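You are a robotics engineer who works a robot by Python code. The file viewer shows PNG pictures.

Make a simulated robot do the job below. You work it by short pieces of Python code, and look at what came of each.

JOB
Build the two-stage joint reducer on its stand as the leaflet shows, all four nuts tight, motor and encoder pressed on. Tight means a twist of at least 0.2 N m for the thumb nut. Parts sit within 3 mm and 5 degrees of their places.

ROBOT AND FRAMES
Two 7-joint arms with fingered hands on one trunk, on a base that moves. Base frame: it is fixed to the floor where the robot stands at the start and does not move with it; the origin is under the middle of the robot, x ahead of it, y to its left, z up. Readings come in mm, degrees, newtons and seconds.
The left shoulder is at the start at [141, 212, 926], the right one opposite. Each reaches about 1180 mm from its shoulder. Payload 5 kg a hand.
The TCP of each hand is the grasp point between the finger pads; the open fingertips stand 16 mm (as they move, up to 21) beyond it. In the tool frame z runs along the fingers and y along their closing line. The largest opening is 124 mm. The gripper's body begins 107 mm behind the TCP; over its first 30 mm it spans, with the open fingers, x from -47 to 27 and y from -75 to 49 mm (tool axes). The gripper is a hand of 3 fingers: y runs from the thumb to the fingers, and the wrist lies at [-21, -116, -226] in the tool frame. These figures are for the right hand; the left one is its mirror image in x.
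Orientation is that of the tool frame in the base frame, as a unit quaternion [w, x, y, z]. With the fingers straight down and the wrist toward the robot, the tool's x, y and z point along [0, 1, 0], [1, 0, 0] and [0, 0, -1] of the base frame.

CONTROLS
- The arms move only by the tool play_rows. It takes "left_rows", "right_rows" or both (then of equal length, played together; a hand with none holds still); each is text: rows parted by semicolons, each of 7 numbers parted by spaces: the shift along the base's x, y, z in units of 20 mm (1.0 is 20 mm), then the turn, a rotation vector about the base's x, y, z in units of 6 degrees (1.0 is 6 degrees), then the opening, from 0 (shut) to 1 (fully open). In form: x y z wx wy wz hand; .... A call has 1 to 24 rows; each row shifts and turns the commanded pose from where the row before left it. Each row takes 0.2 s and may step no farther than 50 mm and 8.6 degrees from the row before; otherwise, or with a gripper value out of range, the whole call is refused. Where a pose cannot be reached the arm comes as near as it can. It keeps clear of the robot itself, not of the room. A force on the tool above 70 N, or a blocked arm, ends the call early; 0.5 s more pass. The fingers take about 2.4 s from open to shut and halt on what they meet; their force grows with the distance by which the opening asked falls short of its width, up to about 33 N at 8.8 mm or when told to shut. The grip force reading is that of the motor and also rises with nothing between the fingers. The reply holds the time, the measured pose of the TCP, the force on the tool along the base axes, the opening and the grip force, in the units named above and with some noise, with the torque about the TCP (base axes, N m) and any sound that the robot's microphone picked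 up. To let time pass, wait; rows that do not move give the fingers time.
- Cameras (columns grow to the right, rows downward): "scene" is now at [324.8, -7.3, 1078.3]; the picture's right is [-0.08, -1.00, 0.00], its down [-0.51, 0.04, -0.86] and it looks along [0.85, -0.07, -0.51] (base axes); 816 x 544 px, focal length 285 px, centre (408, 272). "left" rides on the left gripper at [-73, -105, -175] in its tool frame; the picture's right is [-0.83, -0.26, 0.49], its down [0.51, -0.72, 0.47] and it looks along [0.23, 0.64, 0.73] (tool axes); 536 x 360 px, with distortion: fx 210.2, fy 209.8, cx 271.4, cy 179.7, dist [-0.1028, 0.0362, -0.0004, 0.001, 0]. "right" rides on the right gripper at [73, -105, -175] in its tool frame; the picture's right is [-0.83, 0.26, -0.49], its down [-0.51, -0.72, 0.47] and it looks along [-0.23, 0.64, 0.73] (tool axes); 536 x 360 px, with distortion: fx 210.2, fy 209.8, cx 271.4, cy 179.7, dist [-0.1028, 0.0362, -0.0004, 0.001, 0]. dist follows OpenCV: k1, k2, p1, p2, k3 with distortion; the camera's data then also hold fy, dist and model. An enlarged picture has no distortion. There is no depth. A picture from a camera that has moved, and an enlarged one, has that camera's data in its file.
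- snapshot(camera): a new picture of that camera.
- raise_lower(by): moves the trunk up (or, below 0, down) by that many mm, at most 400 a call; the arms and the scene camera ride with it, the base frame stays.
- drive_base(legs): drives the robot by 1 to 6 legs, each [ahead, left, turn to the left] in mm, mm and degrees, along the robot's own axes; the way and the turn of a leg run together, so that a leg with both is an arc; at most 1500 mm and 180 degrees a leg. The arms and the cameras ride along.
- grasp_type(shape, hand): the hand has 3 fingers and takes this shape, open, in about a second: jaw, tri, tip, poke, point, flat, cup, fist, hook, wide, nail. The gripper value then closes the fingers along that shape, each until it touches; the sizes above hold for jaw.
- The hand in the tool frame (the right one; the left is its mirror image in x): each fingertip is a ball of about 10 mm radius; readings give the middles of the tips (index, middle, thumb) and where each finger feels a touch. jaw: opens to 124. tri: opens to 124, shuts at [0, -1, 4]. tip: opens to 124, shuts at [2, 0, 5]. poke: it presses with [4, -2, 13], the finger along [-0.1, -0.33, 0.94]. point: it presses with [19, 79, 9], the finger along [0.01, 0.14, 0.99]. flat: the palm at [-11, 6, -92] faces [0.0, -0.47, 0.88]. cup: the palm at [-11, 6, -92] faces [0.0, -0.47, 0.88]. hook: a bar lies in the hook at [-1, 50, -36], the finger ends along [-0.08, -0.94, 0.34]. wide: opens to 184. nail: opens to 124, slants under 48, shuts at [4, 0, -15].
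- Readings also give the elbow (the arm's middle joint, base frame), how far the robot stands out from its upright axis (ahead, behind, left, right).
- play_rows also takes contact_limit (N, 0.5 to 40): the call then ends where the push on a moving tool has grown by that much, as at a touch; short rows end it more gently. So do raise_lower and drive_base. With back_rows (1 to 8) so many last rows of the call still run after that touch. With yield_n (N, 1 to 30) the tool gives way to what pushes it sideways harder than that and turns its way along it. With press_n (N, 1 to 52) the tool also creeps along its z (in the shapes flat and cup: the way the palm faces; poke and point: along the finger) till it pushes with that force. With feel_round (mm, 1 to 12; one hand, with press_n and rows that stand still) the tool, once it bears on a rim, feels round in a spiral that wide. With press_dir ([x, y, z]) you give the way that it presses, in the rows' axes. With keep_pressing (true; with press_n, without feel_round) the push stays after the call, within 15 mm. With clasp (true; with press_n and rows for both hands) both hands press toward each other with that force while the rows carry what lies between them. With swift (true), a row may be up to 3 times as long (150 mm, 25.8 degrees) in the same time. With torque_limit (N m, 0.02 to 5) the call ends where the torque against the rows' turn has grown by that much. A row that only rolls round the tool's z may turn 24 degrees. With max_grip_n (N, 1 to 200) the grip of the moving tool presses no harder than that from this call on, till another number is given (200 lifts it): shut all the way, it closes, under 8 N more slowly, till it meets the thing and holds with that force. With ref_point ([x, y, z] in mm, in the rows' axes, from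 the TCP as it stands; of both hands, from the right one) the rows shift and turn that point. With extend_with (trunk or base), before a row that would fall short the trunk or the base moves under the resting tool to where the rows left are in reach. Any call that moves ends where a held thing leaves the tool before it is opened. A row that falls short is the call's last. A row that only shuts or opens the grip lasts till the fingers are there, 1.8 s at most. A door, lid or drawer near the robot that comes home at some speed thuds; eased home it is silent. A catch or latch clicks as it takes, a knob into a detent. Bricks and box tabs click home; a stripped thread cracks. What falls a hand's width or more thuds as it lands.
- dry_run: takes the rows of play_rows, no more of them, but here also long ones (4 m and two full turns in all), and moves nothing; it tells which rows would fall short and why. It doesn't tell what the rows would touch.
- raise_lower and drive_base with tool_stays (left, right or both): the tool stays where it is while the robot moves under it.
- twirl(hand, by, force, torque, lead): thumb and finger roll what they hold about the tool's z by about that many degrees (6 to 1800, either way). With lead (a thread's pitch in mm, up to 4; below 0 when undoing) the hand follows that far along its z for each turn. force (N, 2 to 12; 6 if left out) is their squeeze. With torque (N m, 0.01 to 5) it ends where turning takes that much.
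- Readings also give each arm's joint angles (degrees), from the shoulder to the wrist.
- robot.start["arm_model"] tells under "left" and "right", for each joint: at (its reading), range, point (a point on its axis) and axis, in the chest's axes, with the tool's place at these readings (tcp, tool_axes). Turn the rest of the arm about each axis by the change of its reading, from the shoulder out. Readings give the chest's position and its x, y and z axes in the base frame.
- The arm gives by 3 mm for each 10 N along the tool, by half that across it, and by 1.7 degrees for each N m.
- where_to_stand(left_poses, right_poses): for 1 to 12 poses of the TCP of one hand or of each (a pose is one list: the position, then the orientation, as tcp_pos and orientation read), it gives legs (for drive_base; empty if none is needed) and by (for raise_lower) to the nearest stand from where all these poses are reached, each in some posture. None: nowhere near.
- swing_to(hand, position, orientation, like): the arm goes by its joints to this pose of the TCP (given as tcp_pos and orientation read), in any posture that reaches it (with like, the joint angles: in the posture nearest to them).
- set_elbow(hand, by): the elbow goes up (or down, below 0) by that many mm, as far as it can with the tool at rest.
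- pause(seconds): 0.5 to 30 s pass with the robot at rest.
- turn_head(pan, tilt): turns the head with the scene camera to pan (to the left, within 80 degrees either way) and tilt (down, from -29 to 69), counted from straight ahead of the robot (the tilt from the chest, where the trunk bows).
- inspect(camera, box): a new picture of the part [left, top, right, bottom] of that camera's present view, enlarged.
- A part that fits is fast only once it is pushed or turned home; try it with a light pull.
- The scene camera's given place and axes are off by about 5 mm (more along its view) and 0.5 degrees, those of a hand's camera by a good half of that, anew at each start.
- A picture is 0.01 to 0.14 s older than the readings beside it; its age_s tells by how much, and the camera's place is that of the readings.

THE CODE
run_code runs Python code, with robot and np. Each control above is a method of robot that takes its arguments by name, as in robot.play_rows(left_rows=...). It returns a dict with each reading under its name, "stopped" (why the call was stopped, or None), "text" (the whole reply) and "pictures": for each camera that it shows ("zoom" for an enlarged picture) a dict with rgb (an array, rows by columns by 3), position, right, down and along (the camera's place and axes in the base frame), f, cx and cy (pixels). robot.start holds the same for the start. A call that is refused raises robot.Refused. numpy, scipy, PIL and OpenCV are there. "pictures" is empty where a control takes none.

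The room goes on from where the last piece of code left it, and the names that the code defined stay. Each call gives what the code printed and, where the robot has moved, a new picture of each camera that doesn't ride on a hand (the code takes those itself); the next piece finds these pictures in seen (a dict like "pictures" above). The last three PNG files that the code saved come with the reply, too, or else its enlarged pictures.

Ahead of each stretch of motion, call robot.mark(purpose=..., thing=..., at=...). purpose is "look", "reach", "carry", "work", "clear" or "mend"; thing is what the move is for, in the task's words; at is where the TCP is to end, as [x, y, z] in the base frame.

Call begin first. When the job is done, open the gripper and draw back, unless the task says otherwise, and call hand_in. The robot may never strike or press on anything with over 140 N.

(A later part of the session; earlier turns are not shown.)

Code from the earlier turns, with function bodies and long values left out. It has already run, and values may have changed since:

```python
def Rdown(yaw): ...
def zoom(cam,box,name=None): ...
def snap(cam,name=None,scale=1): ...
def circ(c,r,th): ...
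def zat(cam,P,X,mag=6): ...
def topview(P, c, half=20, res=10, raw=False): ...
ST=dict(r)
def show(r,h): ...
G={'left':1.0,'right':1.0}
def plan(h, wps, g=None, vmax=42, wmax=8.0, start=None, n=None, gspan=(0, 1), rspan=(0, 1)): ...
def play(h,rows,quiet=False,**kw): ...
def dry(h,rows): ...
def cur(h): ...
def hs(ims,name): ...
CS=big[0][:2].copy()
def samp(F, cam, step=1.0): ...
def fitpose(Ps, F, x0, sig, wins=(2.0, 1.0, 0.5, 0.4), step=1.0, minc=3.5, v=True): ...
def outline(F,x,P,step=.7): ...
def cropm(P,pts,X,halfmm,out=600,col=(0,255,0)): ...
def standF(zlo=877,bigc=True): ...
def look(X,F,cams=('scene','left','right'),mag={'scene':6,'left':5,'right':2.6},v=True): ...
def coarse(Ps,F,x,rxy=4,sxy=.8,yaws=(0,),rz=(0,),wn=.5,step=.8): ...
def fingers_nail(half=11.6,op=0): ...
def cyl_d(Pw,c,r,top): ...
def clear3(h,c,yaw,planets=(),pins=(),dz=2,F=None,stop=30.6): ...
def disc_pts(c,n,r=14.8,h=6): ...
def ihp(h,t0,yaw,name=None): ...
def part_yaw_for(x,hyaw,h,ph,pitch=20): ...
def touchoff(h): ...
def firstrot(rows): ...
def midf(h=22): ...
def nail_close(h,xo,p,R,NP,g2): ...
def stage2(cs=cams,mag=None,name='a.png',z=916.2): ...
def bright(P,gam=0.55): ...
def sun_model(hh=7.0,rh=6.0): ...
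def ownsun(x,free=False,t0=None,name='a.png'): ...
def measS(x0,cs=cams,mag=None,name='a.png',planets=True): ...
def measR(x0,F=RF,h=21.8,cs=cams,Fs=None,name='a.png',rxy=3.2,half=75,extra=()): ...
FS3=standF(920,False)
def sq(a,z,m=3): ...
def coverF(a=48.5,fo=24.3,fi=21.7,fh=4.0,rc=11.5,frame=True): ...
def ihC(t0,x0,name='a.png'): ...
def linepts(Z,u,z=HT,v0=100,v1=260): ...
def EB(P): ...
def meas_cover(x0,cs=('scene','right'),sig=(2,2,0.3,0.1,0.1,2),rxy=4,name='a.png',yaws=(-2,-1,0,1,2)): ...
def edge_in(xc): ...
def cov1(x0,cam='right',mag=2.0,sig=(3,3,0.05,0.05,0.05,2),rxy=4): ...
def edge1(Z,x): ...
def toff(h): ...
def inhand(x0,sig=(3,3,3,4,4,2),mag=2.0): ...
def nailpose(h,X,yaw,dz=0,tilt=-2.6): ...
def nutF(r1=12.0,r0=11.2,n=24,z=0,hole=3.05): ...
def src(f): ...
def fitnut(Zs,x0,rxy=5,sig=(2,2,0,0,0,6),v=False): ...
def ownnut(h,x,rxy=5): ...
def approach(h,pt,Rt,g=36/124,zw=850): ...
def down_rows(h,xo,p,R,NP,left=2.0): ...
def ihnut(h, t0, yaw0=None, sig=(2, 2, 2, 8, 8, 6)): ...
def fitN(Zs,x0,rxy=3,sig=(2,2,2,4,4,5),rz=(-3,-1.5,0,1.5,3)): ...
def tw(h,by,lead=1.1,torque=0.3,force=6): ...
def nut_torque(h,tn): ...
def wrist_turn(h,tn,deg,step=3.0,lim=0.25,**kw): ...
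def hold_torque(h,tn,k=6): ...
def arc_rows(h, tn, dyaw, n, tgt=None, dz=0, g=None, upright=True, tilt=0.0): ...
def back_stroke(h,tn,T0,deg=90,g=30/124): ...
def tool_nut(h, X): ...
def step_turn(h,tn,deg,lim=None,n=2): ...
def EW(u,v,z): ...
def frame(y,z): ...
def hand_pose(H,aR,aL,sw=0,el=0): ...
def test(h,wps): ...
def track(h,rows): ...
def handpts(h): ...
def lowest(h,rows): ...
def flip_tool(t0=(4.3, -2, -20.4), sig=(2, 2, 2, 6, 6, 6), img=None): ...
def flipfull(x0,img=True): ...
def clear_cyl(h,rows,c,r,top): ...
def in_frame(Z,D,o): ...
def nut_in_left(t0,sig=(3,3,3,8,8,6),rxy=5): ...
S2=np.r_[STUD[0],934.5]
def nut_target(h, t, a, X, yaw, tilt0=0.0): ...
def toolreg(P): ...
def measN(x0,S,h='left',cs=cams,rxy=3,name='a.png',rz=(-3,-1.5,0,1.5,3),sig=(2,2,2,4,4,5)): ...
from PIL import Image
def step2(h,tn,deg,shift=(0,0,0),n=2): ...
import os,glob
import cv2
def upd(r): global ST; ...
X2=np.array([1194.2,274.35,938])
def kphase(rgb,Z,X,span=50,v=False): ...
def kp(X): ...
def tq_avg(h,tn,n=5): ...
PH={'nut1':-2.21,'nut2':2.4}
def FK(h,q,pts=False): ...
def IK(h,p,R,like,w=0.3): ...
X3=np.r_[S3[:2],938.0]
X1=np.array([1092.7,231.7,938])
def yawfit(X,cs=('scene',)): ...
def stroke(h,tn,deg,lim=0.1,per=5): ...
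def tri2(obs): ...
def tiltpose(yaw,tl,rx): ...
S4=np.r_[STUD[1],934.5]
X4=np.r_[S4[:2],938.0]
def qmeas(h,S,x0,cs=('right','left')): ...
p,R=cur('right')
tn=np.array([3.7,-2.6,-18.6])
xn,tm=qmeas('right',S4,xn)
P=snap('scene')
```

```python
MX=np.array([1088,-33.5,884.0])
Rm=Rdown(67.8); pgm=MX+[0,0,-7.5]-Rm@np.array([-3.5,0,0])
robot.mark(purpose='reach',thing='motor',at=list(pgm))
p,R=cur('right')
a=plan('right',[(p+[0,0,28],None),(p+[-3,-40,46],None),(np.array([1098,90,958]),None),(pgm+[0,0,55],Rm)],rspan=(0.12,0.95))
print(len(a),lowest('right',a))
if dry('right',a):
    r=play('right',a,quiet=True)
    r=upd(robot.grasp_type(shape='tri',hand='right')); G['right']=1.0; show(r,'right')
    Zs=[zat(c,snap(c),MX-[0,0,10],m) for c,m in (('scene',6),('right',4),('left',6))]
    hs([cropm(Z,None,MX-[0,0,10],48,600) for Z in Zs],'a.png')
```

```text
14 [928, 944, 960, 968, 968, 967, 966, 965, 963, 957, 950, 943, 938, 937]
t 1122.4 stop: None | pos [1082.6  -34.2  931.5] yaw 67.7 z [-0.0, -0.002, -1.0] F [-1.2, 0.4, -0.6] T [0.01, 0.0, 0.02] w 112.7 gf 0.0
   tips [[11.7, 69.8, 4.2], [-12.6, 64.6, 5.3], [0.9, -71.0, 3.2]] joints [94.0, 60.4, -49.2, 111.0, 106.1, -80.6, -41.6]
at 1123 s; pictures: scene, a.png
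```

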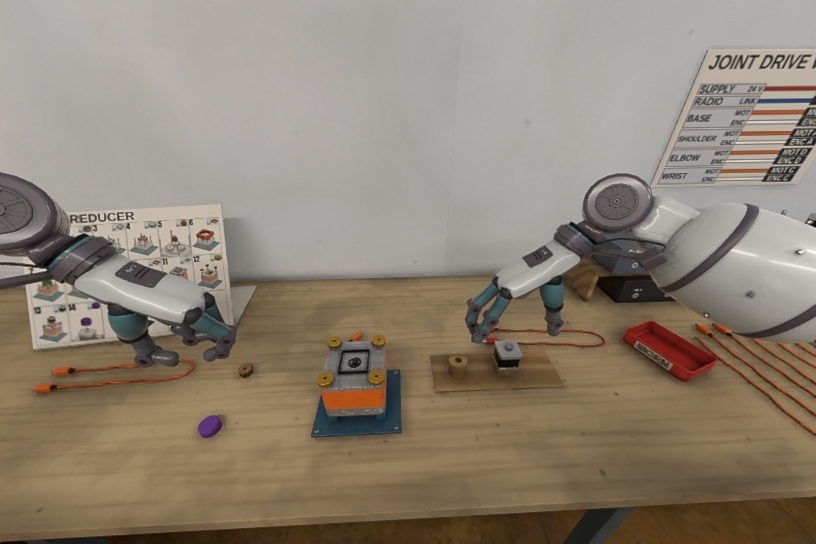

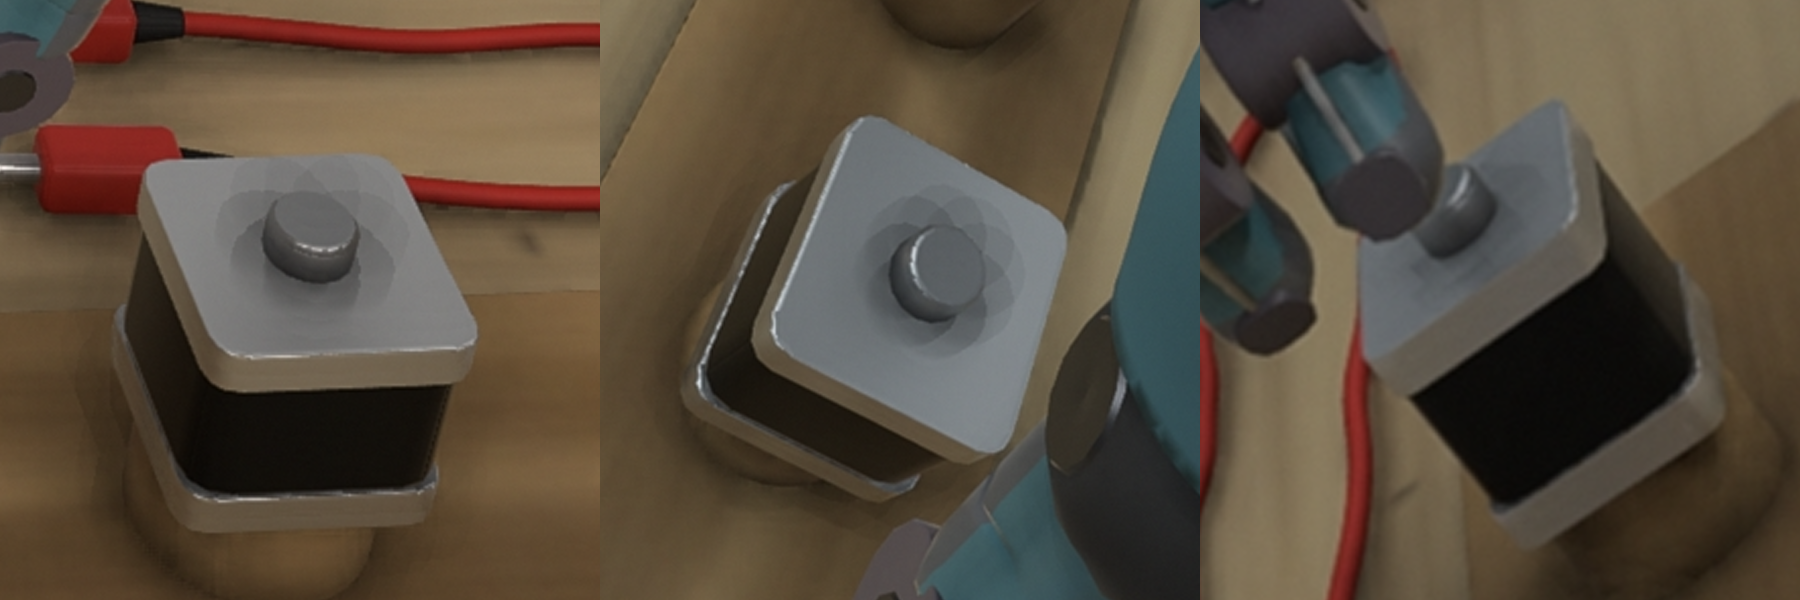

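```python
L=look(np.r_[CS[:2],915],FS3,cams=('scene','left'),mag={'scene':4,'left':2.0,'right':2.0},v=False)
for Z,c in zip(Zs,('scene','right','left')):
    if c!='right': Z['dc']=L[c+'0']['dc']
def motorF(a=21.0,rh=6.9,hh=6.0,pl=None):
    F=sq(a,-0.3,5)+[('circ',(0,0,hh-0.6),rh,'back')]*2
    return F
best=[]
for a_ in (20.4,20.7,21.0,21.3,21.6):
    F_=motorF(a_)
    x=coarse(Zs[:2],F_,np.r_[MX,0,0,-22],rxy=3,sxy=0.75,rz=(0,2,4,6),yaws=(-2,0,2))
    x=fitpose(Zs[:2],F_,x,(2,2,3,0,0,3),v=True); best.append(x)
xm=best[2]
hs([cropm(Z,outline(motorF(),xm,Z,1),xm[:3]-[0,0,12],48,600) for Z in Zs],'a.png')
for n_,X in (('nut1',X1),('nut2',X2),('nut3',X3),('nut4',X4)): print(n_,yawfit(X,('scene','left')),kp(X),PH[n_])
ctr=np.r_[CS[:2],923]
Zc=[]
for c in ('scene','left'):
    z=zat(c,L[c+'0'],ctr,6); z['dc']=L[c+'0']['dc']; Zc.append(z)
hs([topview(z,ctr,30,10) for z in Zc],'b.png')
```

```text
fit [1088.26  -32.92  885.41    0.      0.    -22.23] [('scene', 110, 126), ('right', 94, 129)]
  fit [1088.5   -33.    884.84    0.      0.    -22.38] [('scene', 87, 162), ('right', 78, 151)]
  fit [1088.13  -32.89  884.46    0.      0.    -22.11] [('scene', 75, 143), ('right', 166, 168)]
  fit [1088.21  -32.93  885.05    0.      0.    -21.88] [('scene', 69, 143), ('right', 87, 129)]
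  fit [1088.45  -32.85  885.4     0.      0.    -21.76] [('scene', 75, 115), ('right', 69, 90)]
nut1 [1092.46  231.73  938.      0.      0.      2.8 ] (2.92, 6.3, [-0.5, 1.6], 7) -2.21
nut2 [1193.62  274.32  938.      0.      0.     -3.33] (-3.48, 10.2, [-1.1, 1.6], 8) 2.4
nut3 [1164.3   202.41  938.      0.      0.     -1.46] (-1.79, 6.4, [-1.0, 1.4], 7) -2.0
nut4 [1121.8   303.63  938.      0.      0.     -3.9 ] (-4.78, 8.1, [-0.6, 1.7], 7) -3.8
at 1123 s; pictures: a.png, b.png
```

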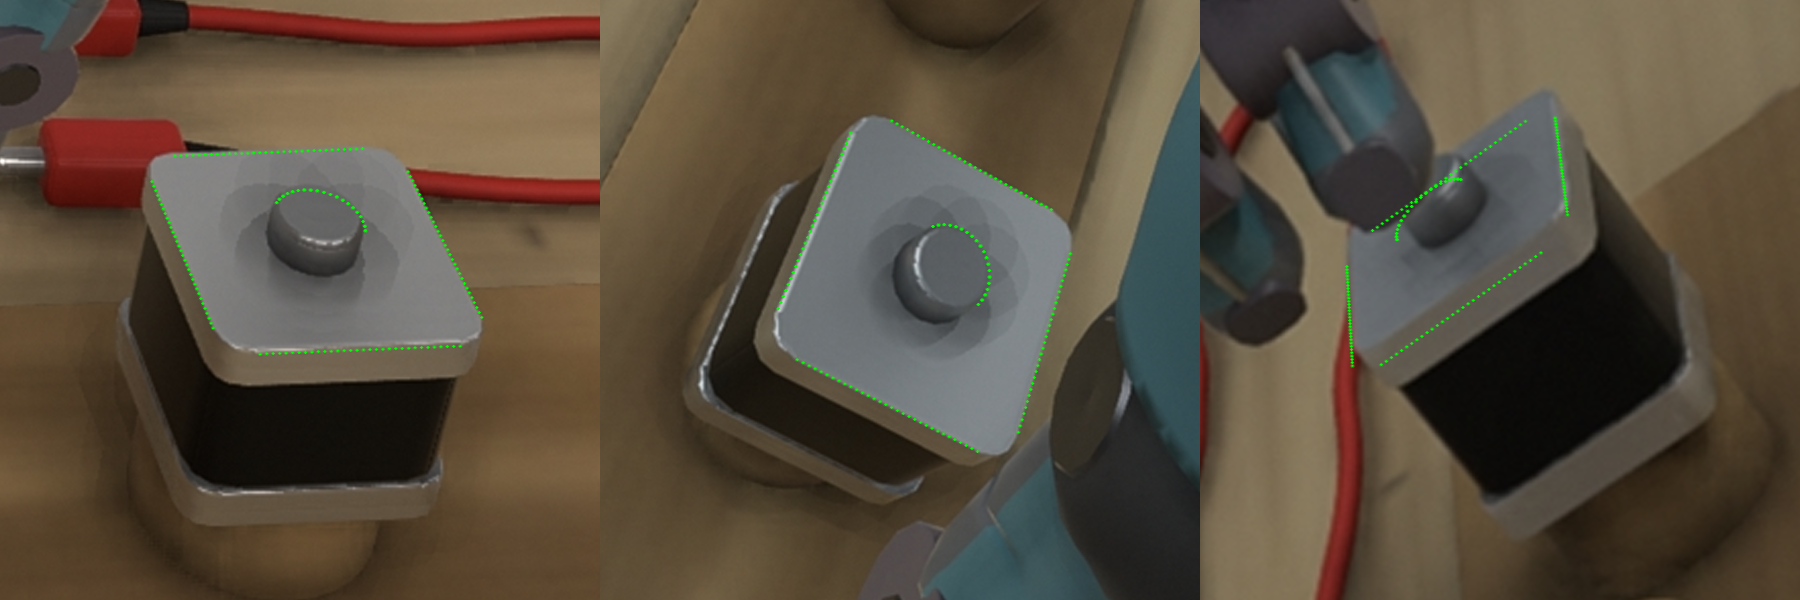

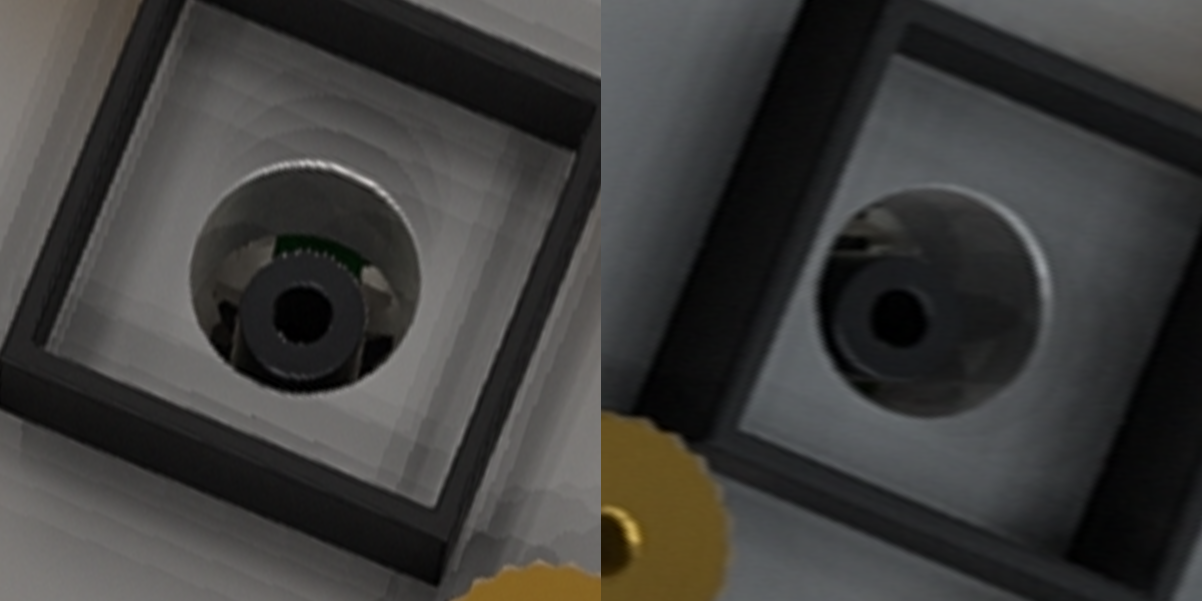

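```python
fs=sorted(glob.glob('pics/*_zoom.png'),key=lambda s:int(os.path.basename(s).split('_')[0]))
fs=[f for f in fs if int(os.path.basename(f).split('_')[0])>=3950]
im0=Image.open(fs[0]); print(im0.info)
```

```text
{}
at 1123 s; pictures: none, as the robot has not moved
```

```python
im0.load(); print(im0.info, getattr(im0,'text',None))
print(len(fs)); print({k:(v if k!='rgb' else v.shape) for k,v in Zc[0].items()})
```

```text
{} {}
821
{'position': array([ 801.4,  304.4, 1300.6]), 'right': array([-0.41, -0.91,  0.  ]), 'down': array([-0.47,  0.21, -0.86]), 'along': array([ 0.78, -0.35, -0.51]), 'f': 1703.5, 'cx': 724.8, 'cy': -275.0, 'age_s': 0.097, 'rgb': (544, 816, 3), 'cam': 'scene', 'dc': array([ 0.56, -0.7 , -0.48,  0.07, -0.02, -0.04])}
at 1123 s; pictures: none, as the robot has not moved
```

```python
P=snap('scene')
Zn={n:zat('scene',P,X,6)['rgb'] for n,X in (('nut1',X1),('nut2',X2))}
res={'nut1':[],'nut2':[]}
for f in fs:
    im=Image.open(f)
    if im.size[0]!=816: continue
    im=np.array(im.convert('RGB'))
    for n in res:
        T_=Zn[n][272-40:272+66,408-58:408+58]
        m=cv2.matchTemplate(im,T_,cv2.TM_CCOEFF_NORMED); _,mx,_,loc=cv2.minMaxLoc(m)
        if mx>0.86: res[n].append((int(os.path.basename(f).split('_')[0]),round(mx,2),im[loc[1]:loc[1]+106,loc[0]:loc[0]+116]))
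for n in res: print(n,[(a,b) for a,b,_ in res[n]])
```

```text
nut1 [(3960, 0.87), (4042, 0.87), (4050, 0.86), (4066, 0.86), (4077, 0.86), (4101, 0.87), (4701, 0.97), (4822, 0.96), (4941, 0.98), (5393, 1.0), (5396, 1.0), (5441, 0.99), (5444, 0.99), (5445, 0.98)]
nut2 [(4227, 0.92), (4251, 0.92), (4273, 0.92), (4284, 0.86), (4285, 0.86), (4298, 0.94), (4327, 0.93), (4331, 0.93), (4333, 0.93), (4335, 0.92), (4343, 0.93), (4350, 0.92), (4357, 0.93), (4378, 0.92), (4383, 0.92), (4390, 0.92), (4398, 0.92), (4406, 0.93), (4449, 0.93), (4453, 0.93), (4460, 0.89), (4466, 0.98), (4473, 0.98), (4480, 0.98), (4483, 0.98), (4551, 0.93), (4559, 0.98), (4567, 0.98), (4575, 0.97), (4583, 0.98), (4586, 0.98), (4596, 0.98), (4600, 0.99), (4605, 0.87), (4606, 0.88), (4607, 0.99), (4609, 0.99), (4616, 0.87), (4617, 0.88), (4621, 0.98), (4628, 0.87), (4629, 0.88), (5373, 0.88), (5374, 0.88), (5385, 0.88), (5386, 0.88), (5393, 0.99), (5396, 0.99), (5401, 0.88), (5402, 0.88), (5409, 1.0), (5412, 1.0), (5417, 0.88), (5418, 0.88), (5425, 1.0), (5428, 1.0), (5433, 0.88), (5434, 0.88), (5441, 1.0), (5444, 0.99), (5445, 0.98)]
at 1123 s; pictures: 5448_zoom.png, 5449_zoom.png
```

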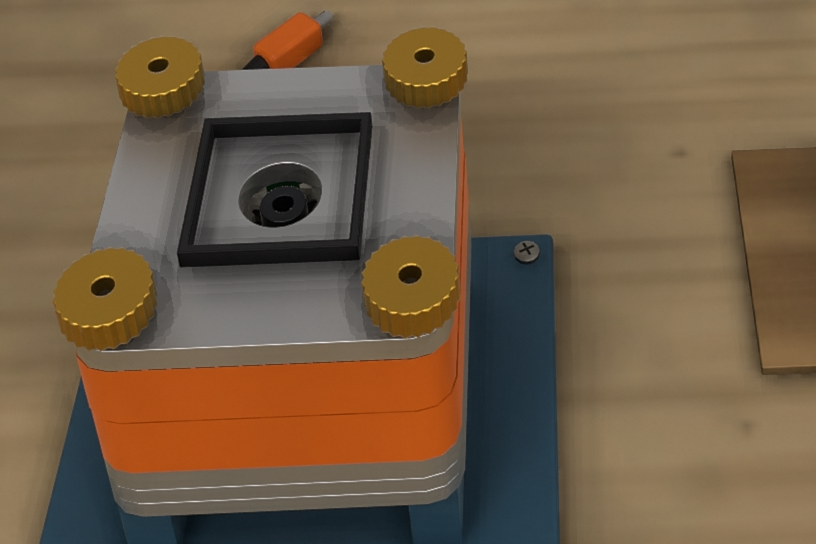

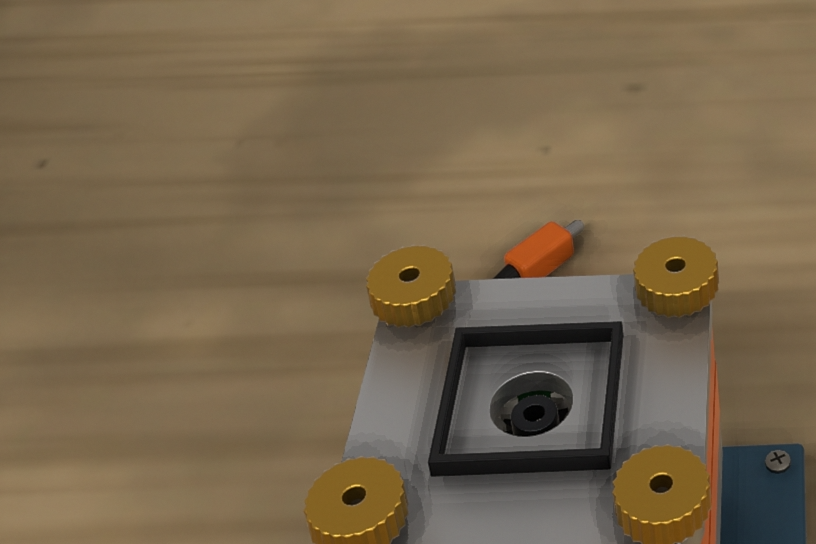

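```python
Zr={n:zat('scene',P,X,6) for n,X in (('nut1',X1),('nut2',X2))}
def ph_of(n,crop):
    im=Zr[n]['rgb'].copy(); im[272-40:272+66,408-58:408+58]=crop
    return kphase(im,Zr[n],X1 if n=='nut1' else X2)[:2]
for n in res: print(n,[(a,)+ph_of(n,c) for a,b,c in res[n] if b>0.9 or n=='nut1'])
sel1=[c for a,b,c in res['nut1'] if a in (3960,4101,4701,4822,4941,5444)]
sel2=[c for a,b,c in res['nut2'] if a in (4227,4298,4335,4466,4621,5444)]
up4=lambda c:cv2.resize(c,None,fx=2.6,fy=2.6,interpolation=cv2.INTER_CUBIC)
Image.fromarray(np.vstack([np.hstack([up4(c) for c in sel1]),np.hstack([up4(c) for c in sel2])])).save('a.png')
```

```text
nut1 [(3960, -2.17, 2.9), (4042, -2.33, 6.7), (4050, -2.26, 7.3), (4066, -2.33, 6.6), (4077, -2.17, 7.4), (4101, -2.16, 7.8), (4701, 2.21, 7.2), (4822, 2.57, 9.4), (4941, 2.68, 8.2), (5393, 2.99, 6.2), (5396, 2.92, 6.3), (5441, 3.06, 9.4), (5444, 2.96, 7.0), (5445, 2.92, 6.7)]
nut2 [(4227, 3.13, 9.9), (4251, 2.98, 9.2), (4273, 3.13, 9.6), (4298, 5.74, 10.5), (4327, 5.54, 8.9), (4331, 5.57, 9.0), (4333, 5.58, 9.4), (4335, 5.43, 9.0), (4343, 5.58, 9.7), (4350, 4.99, 5.6), (4357, 5.57, 9.1), (4378, 5.73, 9.3), (4383, 5.73, 9.6), (4390, 5.2, 5.7), (4398, 5.55, 9.2), (4406, 5.65, 9.5), (4449, -5.89, 9.9), (4453, -5.87, 9.8), (4466, -4.37, 10.2), (4473, -4.39, 6.6), (4480, -5.07, 5.7), (4483, -5.13, 5.5), (4551, -4.1, 9.1), (4559, -4.06, 10.2), (4567, -4.3, 10.5), (4575, -4.26, 9.8), (4583, -4.97, 5.9), (4586, -5.01, 6.0), (4596, -5.02, 6.0), (4600, -4.36, 10.0), (4607, -4.34, 10.2), (4609, -4.36, 10.2), (4621, -4.26, 10.6), (5393, -3.77, 10.2), (5396, -3.7, 10.4), (5409, -3.51, 10.2), (5412, -3.48, 10.2), (5425, -3.38, 10.9), (5428, -3.57, 9.1), (5441, -3.49, 8.9), (5444, -3.52, 10.7), (5445, -3.79, 9.1)]
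at 1123 s; pictures: a.png
```

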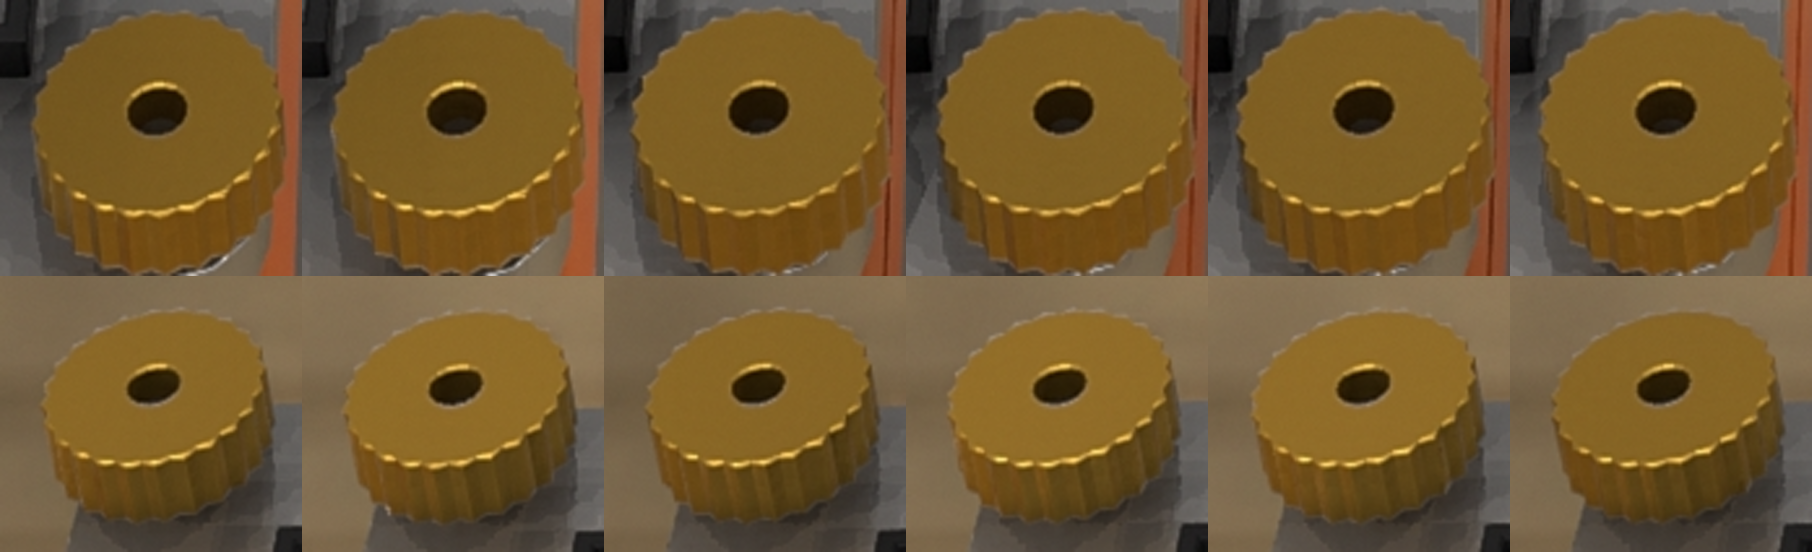

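```python
TL=np.array([-4.3,-2.3,-18.6])
Rt=Rdown(-66); pt=X2-Rt@TL
robot.mark(purpose='mend',thing='retighten the second thumb nut',at=list(pt))
p,R=cur('left')
a=plan('left',[(pt+[2,50,42],None),(pt+[0,4,30],None),(pt+[0,0,19],Rt)],g=33/124,vmax=36,rspan=(0,0.8))
print(len(a),lowest('left',a))
if dry('left',a):
    r=play('left',a)
    xn,tn_=measN(np.r_[X2,0,0,-3.3],S2,h='left',cs=('scene','left','right'),rxy=1.2,rz=(-1,0,1))
```

```text
9 [971, 970, 970, 969, 968, 967, 961, 951, 944]
t 1124.8 stop: None | pos [1201.9  275.1  937.1] yaw -65.8 z [-0.003, 0.003, -1.0] F [-0.5, 0.3, 0.2] T [0.01, 0.01, 0.02] w 33.8 gf 0.0
   tips [[-4.3, 26.2, -15.3], [13.0, -3.9, -57.4], [-3.3, -27.4, -16.0]] joints [115.4, 56.2, -75.8, 124.8, 75.7, -64.5, 24.4]
   > left joints allow a turn about the tool's z of: [200.0, -140.0]
  fit [1193.92  274.33  937.78    0.4    -0.3    -2.69] [('scene', 124, 179), ('left', 129, 168), ('right', 106, 160)]
screws [3, 3, 2] bottom [1193.99  274.42  925.48] off [-0.27  0.02] in tool [-7.77 -2.49  4.42]
at 1125 s; pictures: scene, a.png
```

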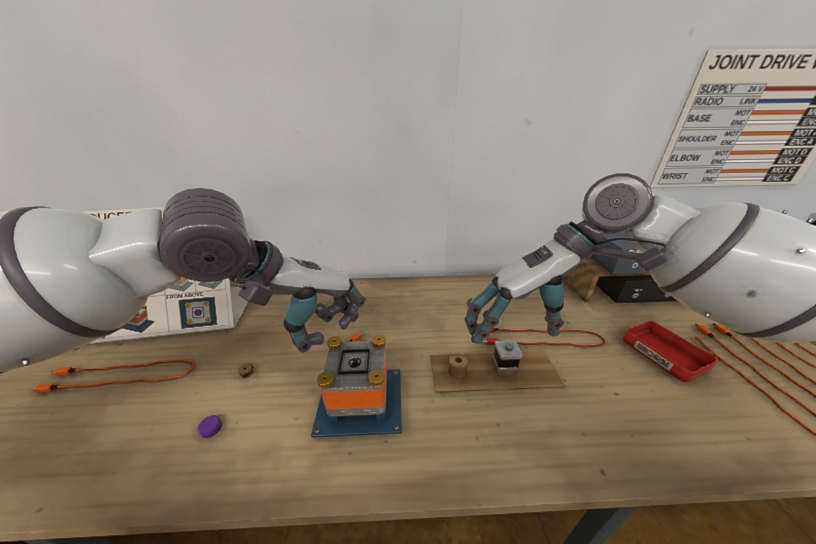

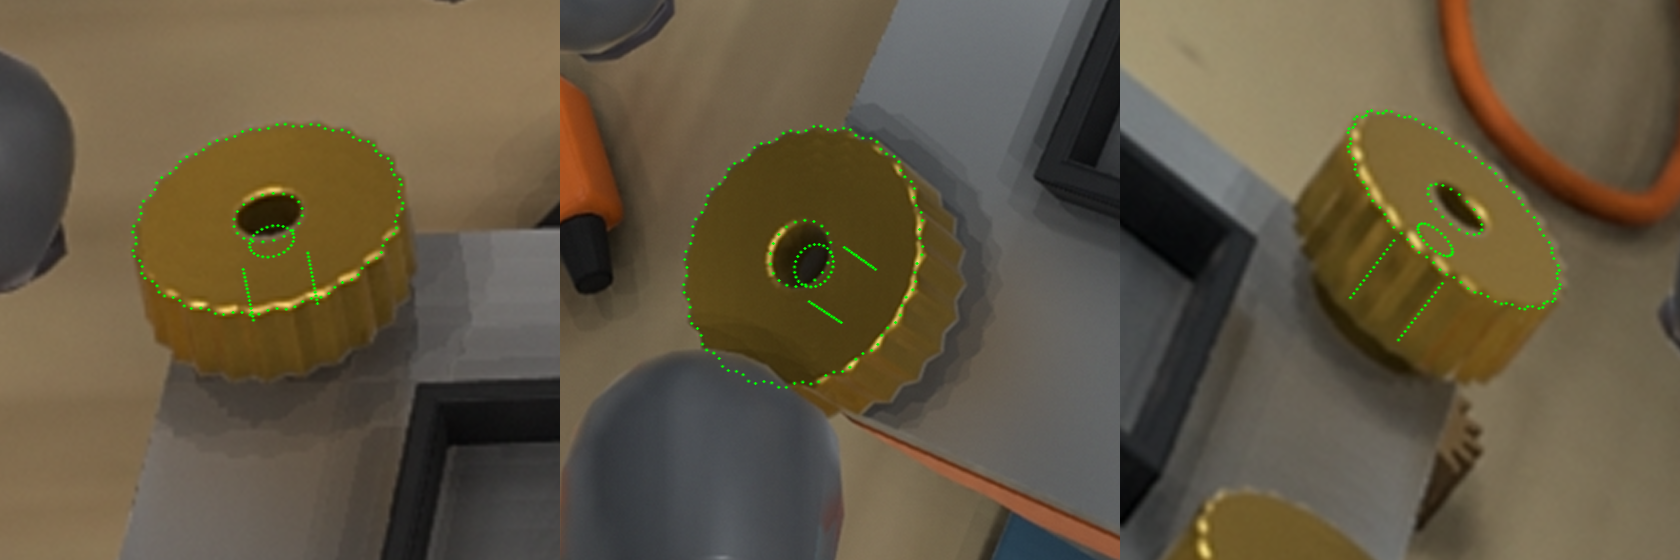

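```python
p,R=cur('left'); d=R@(tn_-TL-[0,0,0.7])
g=30/124
rows=[[d[0]*.7/20,d[1]*.7/20,d[2]*.25/20,0,0,-1/6,g],[d[0]*.3/20,d[1]*.3/20,d[2]*.4/20,0,0,-1/6,g],[0,0,d[2]*.25/20,0,0,0,g],[0,0,d[2]*.1/20,0,0,0,g]]
r=play('left',rows,quiet=True)
xn,tn_=measN(xn,S2,h='left',cs=('scene','left','right'),rxy=1.2,rz=(-1,0,1)); print(ST['left_ft_force'],ST['left_fingertips'])
```

```text
fit [1193.88  274.45  938.12    0.9    -1.56   -1.91] [('scene', 81, 160), ('left', 134, 168), ('right', 112, 177)]
screws [3, 3, 2] bottom [1194.21  274.64  925.82] off [-0.05  0.24] in tool [ -3.48  -2.83 -19.8 ]
[-0.5, -0.6, 0.0] [[-4.4, 24.2, -13.7], [13.0, -3.9, -57.4], [-3.4, -25.6, -16.0]]
at 1126 s; pictures: scene, a.png
```

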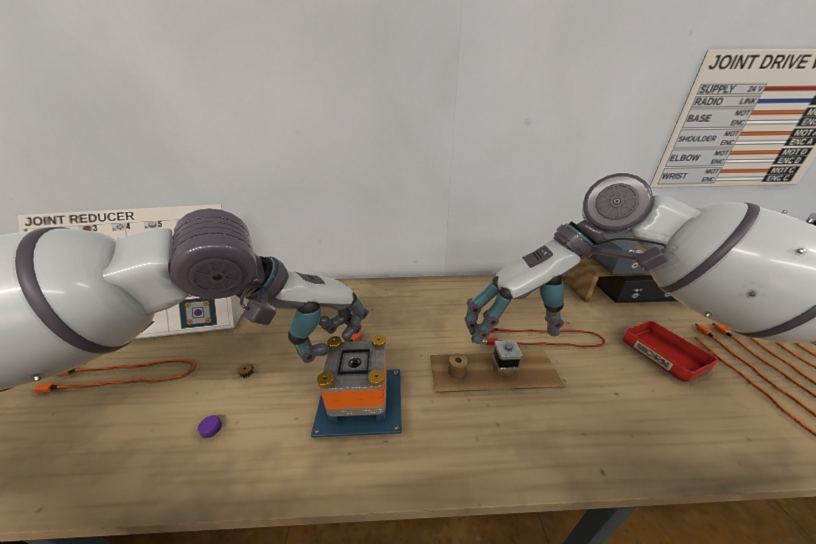

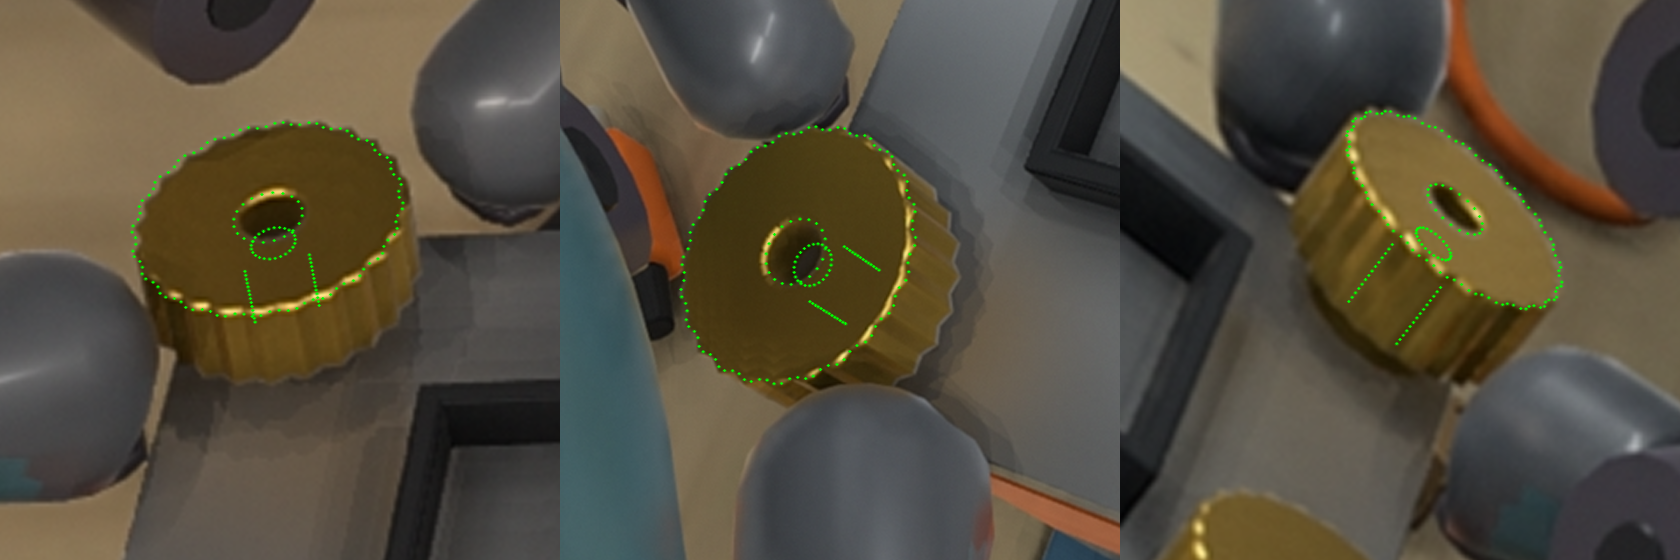

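```python
def tighten(h,S,xn,tgt,steps,goal=0.29,cs=('scene','left','right'),X=None):
    xn,tm=qmeas(h,S,xn,cs); print(ST[h+'_finger_force'],ST[h+'_mean force'],ST[h+'_grip_width'],ST[h+'_fingertips'],tm,round(xn[5],1))
    hist=[]
    for dg in steps:
        sx=float(np.clip(0.5*(tm[0]-tgt[0]),-0.6,0.6))
        r,F=step2(h,np.array(tgt),dg,shift=(sx,0,0)); xn,tm=qmeas(h,S,xn,cs); hist.append(nut_torque(h,np.array(tgt)))
        print('    shift',round(sx,2),'nut in tool',tm,'phase',round(xn[5],1),kp(X)[0] if X is not None else '')
        if r['stopped'] or (len(hist)>1 and np.mean(hist[-2:])>goal) or np.linalg.norm(F[:2])>5.5 or abs(tm[0]-tgt[0])>2.0 or ST[h+'_grip_width']<11.5: break
    return xn,tm
TL=np.array([-4.2,-2.3,-18.7])
p,R=cur('left'); d=R@(tn_-TL)
r=play('left',[[*(d/20),0,0,0,G['left']]],quiet=True)
xn,tm=qmeas('left',S2,xn,('scene','left','right')); print(tm)
if abs(tm[0]-TL[0])<1.0:
    r=play('left',[[0,0,0,0,0,0,0]]*3,max_grip_n=28,quiet=True)
    xn,tm=tighten('left',S2,xn,TL,[6,4,3,3,3,3,3,3],X=X2)
```

```text
[ -3.79  -2.56 -19.22]
28.1 [0.62, 0.31, 0.18] 18.2 [[-5.9, 17.5, -14.8], [13.0, -4.3, -68.1], [-2.9, -18.7, -16.4]] [ -4.09  -1.95 -19.04] -1.6
yaw -73.7 Ftool [ 1.59 -1.63 -0.  ] T [-0.05, 0.03, 0.08] Tz nut 0.091 w 17.9 [-5.9, 17.5, -14.8] [-2.9, -18.7, -16.4] [[-4.9, 11.7, -14.9], None, [-3.8, -13.9, -16.8]] None
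    shift 0.05 nut in tool [ -4.13  -2.08 -18.62] phase -3.8 -6.42
yaw -77.9 Ftool [ 1.49 -2.36  0.13] T [-0.08, 0.01, 0.08] Tz nut 0.093 w 18.0 [-5.9, 17.5, -14.8] [-4.0, -19.6, -17.0] [[-4.4, 12.0, -15.3], None, [-4.1, -13.1, -16.2]] None
    shift 0.04 nut in tool [ -4.21  -2.19 -18.82] phase -6.1 7.11
yaw -80.9 Ftool [ 0.72 -2.55 -0.17] T [-0.07, -0.03, 0.12] Tz nut 0.132 w 18.0 [-5.9, 17.5, -14.8] [-4.0, -19.6, -17.0] [[-5.3, 12.0, -15.7], None, [-3.8, -12.8, -17.2]] None
    shift -0.0 nut in tool [ -4.07  -2.3  -19.11] phase -8.6 5.58
yaw -84.0 Ftool [ 1.4  -2.95 -0.13] T [-0.08, -0.01, 0.16] Tz nut 0.176 w 18.0 [-5.9, 17.5, -14.8] [-4.0, -19.6, -17.0] [[-5.1, 11.1, -14.9], None, [-4.2, -13.1, -17.1]] None
    shift 0.06 nut in tool [ -4.09  -2.25 -19.17] phase -10.6 2.49
yaw -86.8 Ftool [ 1.76 -3.31 -1.34] T [-0.07, 0.03, 0.16] Tz nut 0.178 w 18.0 [-5.9, 17.5, -14.8] [-4.0, -19.6, -17.0] [[-6.2, 11.1, -15.0], None, [-4.7, -13.2, -17.1]] None
    shift 0.05 nut in tool [ -3.91  -2.16 -18.68] phase -13.0 0.49
yaw -89.6 Ftool [ 0.95 -1.2  -0.13] T [-0.05, -0.01, 0.15] Tz nut 0.157 w 18.0 [-5.9, 17.5, -14.8] [-4.0, -19.6, -17.0] [[-6.5, 11.6, -15.3], None, [-4.6, -13.5, -17.3]] None
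    shift 0.15 nut in tool [ -3.76  -1.8  -18.59] phase -14.6 -1.22
yaw -92.7 Ftool [ 1.47  0.56 -0.2 ] T [-0.04, 0.02, 0.18] Tz nut 0.181 w 18.0 [-5.9, 17.5, -14.8] [-4.0, -19.6, -17.0] [[-6.0, 12.0, -15.1], None, [-3.8, -12.0, -16.6]] None
    shift 0.22 nut in tool [ -3.76  -1.65 -18.57] phase -16.9 -3.41
yaw -95.6 Ftool [ 1.35  0.97 -0.55] T [-0.01, 0.03, 0.17] Tz nut 0.169 w 17.9 [-5.9, 17.5, -14.8] [-4.9, -18.6, -17.0] [[-5.3, 11.9, -15.1], None, [-4.3, -11.7, -16.7]] None
    shift 0.22 nut in tool [ -3.93  -1.68 -18.65] phase -18.4 -4.89
at 1136 s; pictures: scene, a.png
```

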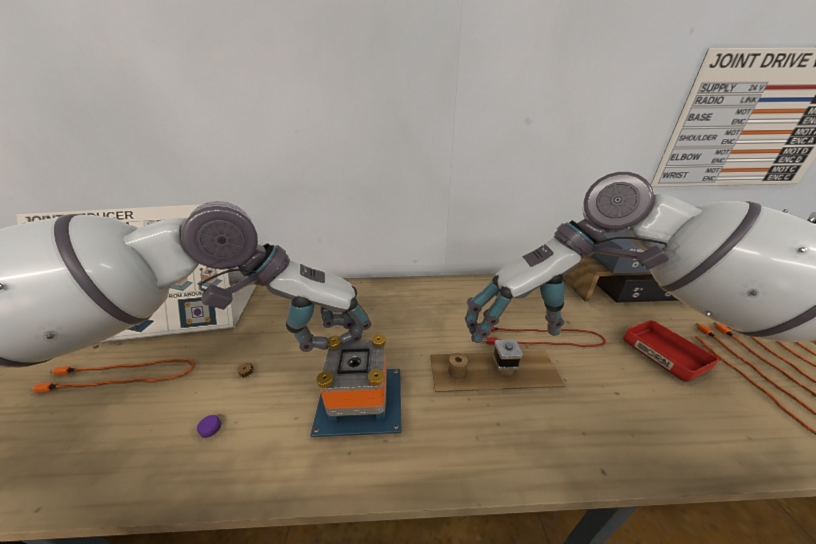

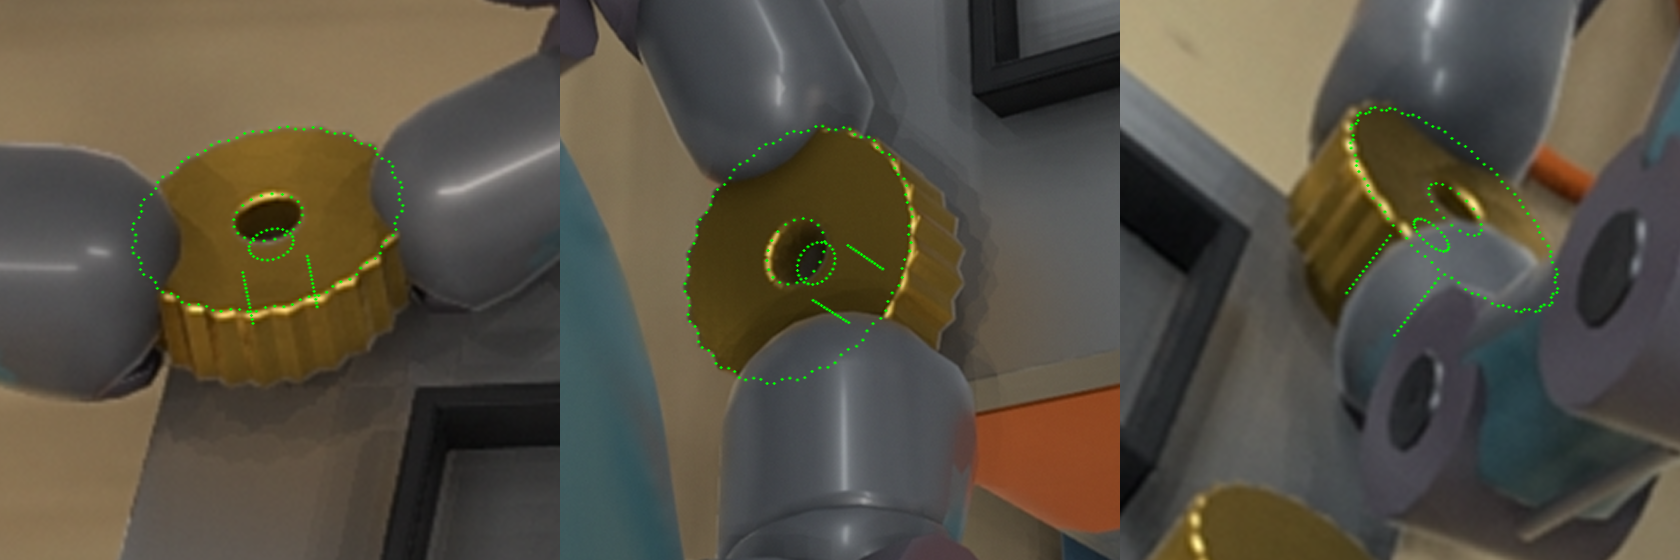

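```python
r=play('left',[[0,0,0,0,0,0,0]]*2,max_grip_n=32,quiet=True)
TL=np.array([-4.0,-2.0,-18.7])
xn,tm=tighten('left',S2,xn,TL,[5,5,4,4,4,3,3],goal=0.31,X=X2)
```

```text
32.1 [0.3, -1.58, 0.05] 17.1 [[-5.4, 17.8, -14.9], [13.0, -2.0, -71.2], [-4.9, -18.6, -17.0]] [ -3.87  -1.88 -18.86] -19.0
yaw -100.7 Ftool [ 2.54 -0.91 -0.14] T [-0.08, 0.05, 0.21] Tz nut 0.219 w 17.0 [-5.4, 17.8, -14.9] [-4.9, -18.6, -17.0] [[-5.9, 11.6, -15.0], None, [-4.1, -13.3, -17.1]] None
    shift 0.07 nut in tool [ -3.69  -1.85 -18.56] phase -21.6 7.12
yaw -105.6 Ftool [ 0.52 -2.44 -0.02] T [-0.08, 0.04, 0.25] Tz nut 0.261 w 17.0 [-5.4, 17.8, -14.9] [-4.9, -18.6, -17.0] [[-6.1, 12.3, -15.4], None, [-4.3, -12.4, -17.2]] None
    shift 0.15 nut in tool [ -3.63  -1.86 -18.49] phase -25.4 2.91
yaw -109.6 Ftool [ 0.51 -1.53 -0.31] T [-0.02, 0.01, 0.28] Tz nut 0.287 w 17.4 [-5.7, 17.6, -15.0] [-4.9, -18.6, -17.0] [[-5.6, 11.6, -15.8], None, [-4.8, -13.0, -17.0]] None
    shift 0.18 nut in tool [ -3.57  -1.92 -18.62] phase -28.4 1.25
yaw -113.4 Ftool [0.81 0.09 0.04] T [-0.05, 0.01, 0.31] Tz nut 0.311 w 17.5 [-7.3, 17.9, -15.9] [-4.4, -18.9, -17.0] [[-7.2, 11.9, -15.0], None, [-4.0, -12.4, -16.3]] None
    shift 0.21 nut in tool [ -3.38  -1.47 -17.92] phase -19.4 -5.76
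yaw -117.3 Ftool [-0.53 -0.74 -0.03] T [-0.06, -0.01, 0.36] Tz nut 0.362 w 17.4 [-7.3, 17.9, -15.9] [-4.4, -18.9, -17.0] [[-7.6, 12.4, -14.9], None, [-4.0, -12.9, -16.7]] None
    shift 0.31 nut in tool [ -3.76  -1.75 -18.24] phase -21.5 7.47
at 1141 s; pictures: scene, a.png
```

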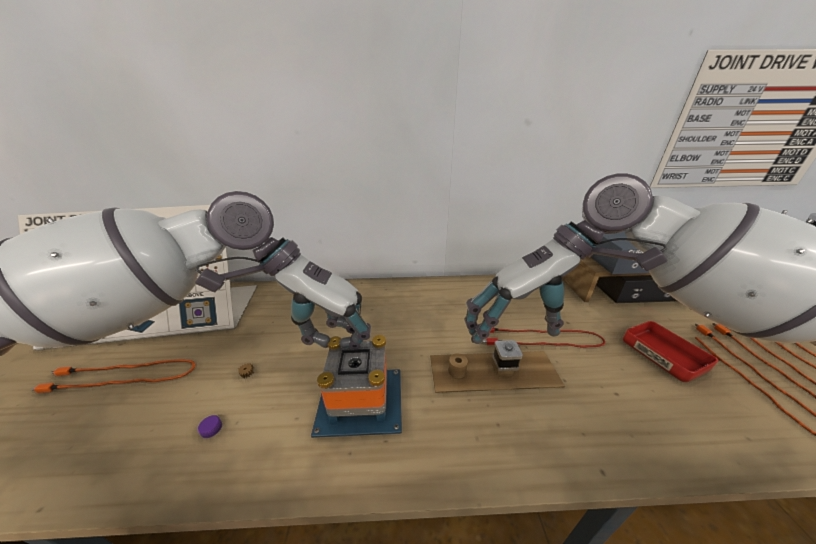

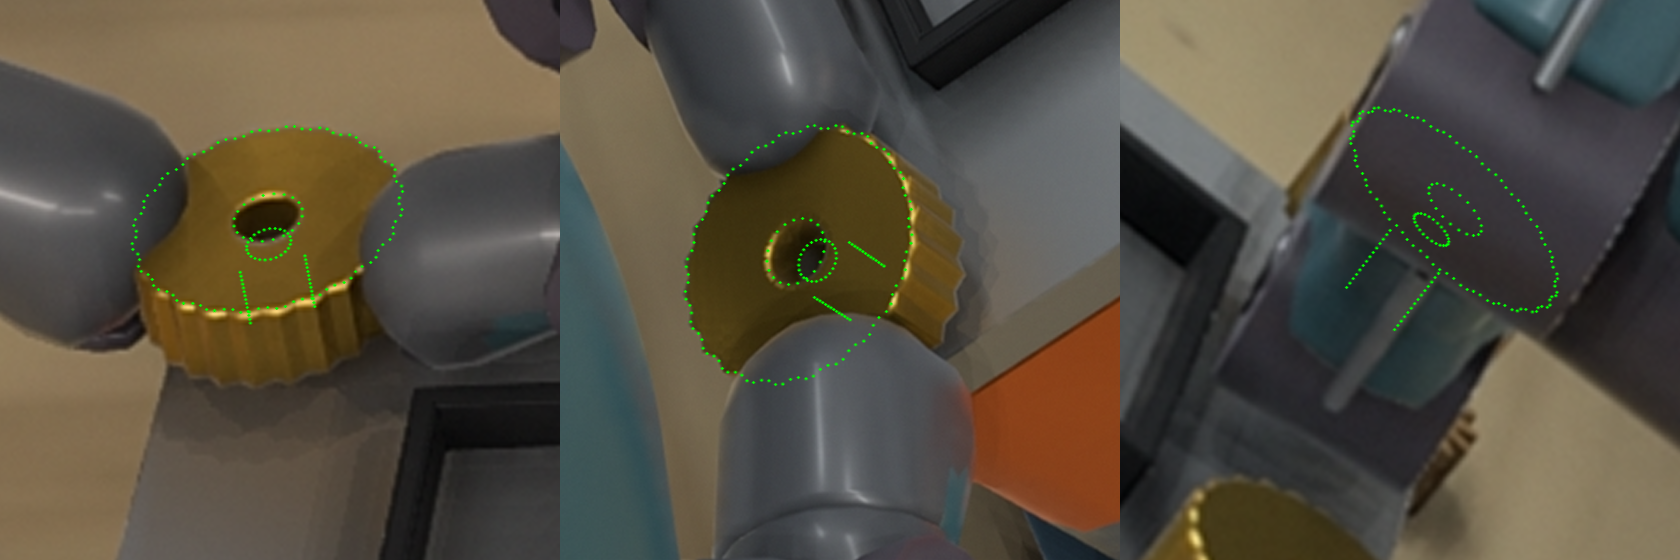

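```python
r=play('left',[[0,0,0,0,0,0,33/124]],max_grip_n=200,quiet=True)
print('nut2',kp(X2),yawfit(X2,('scene','left')))
S1v=np.array([1092.5,231.7,934.5]); X1=np.r_[S1v[:2],938.0]
TL=np.array([-4.1,-2.2,-18.7])
Rt=Rdown(-40); pt=X1-Rt@TL
robot.mark(purpose='mend',thing='retighten the first thumb nut',at=list(pt))
p,R=cur('left')
a=plan('left',[(p+[0,0,24],None),((p+pt)/2+[0,0,33],None),(pt+[4,2,27],None),(pt+[0,0,20],Rt)],g=33/124,vmax=30,rspan=(0.17,0.95))
print(len(a),lowest('left',a))
if dry('left',a):
    r=play('left',a)
    xn,tn_=measN(np.r_[X1,0,0,2.8],S1v,h='left',cs=('left','right'),rxy=1.2,rz=(-1,0,1))
```

```text
nut2 (-6.6, 9.1, [-1.2, 2.2], 8) [1194.42  274.57  938.      0.      0.     -6.05]
17 [926, 930, 938, 946, 950, 953, 955, 957, 957, 957, 957, 956, 954, 952, 950, 946, 945]
t 1146.4 stop: None | pos [1098.1  233.3  936.9] yaw -40.1 z [0.005, -0.002, -1.0] F [0.0, 0.1, -0.5] T [0.01, 0.02, 0.03] w 32.8 gf 0.1
   tips [[-4.5, 26.9, -14.5], [13.1, -4.0, -57.3], [-3.6, -26.8, -16.4]] joints [118.6, 45.3, -79.7, 139.2, 56.9, -85.8, 72.5]
   > left joints allow a turn about the tool's z of: [240.0, -90.0]
  fit [1092.8   231.97  937.86   -0.67    1.39    2.49] [('left', 135, 159), ('right', 130, 179)]
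screws [3, 2] bottom [1092.5   231.82  925.57] off [-0.    0.12] in tool [-6.15 -3.31  1.71]
at 1146 s; pictures: scene, a.png
```

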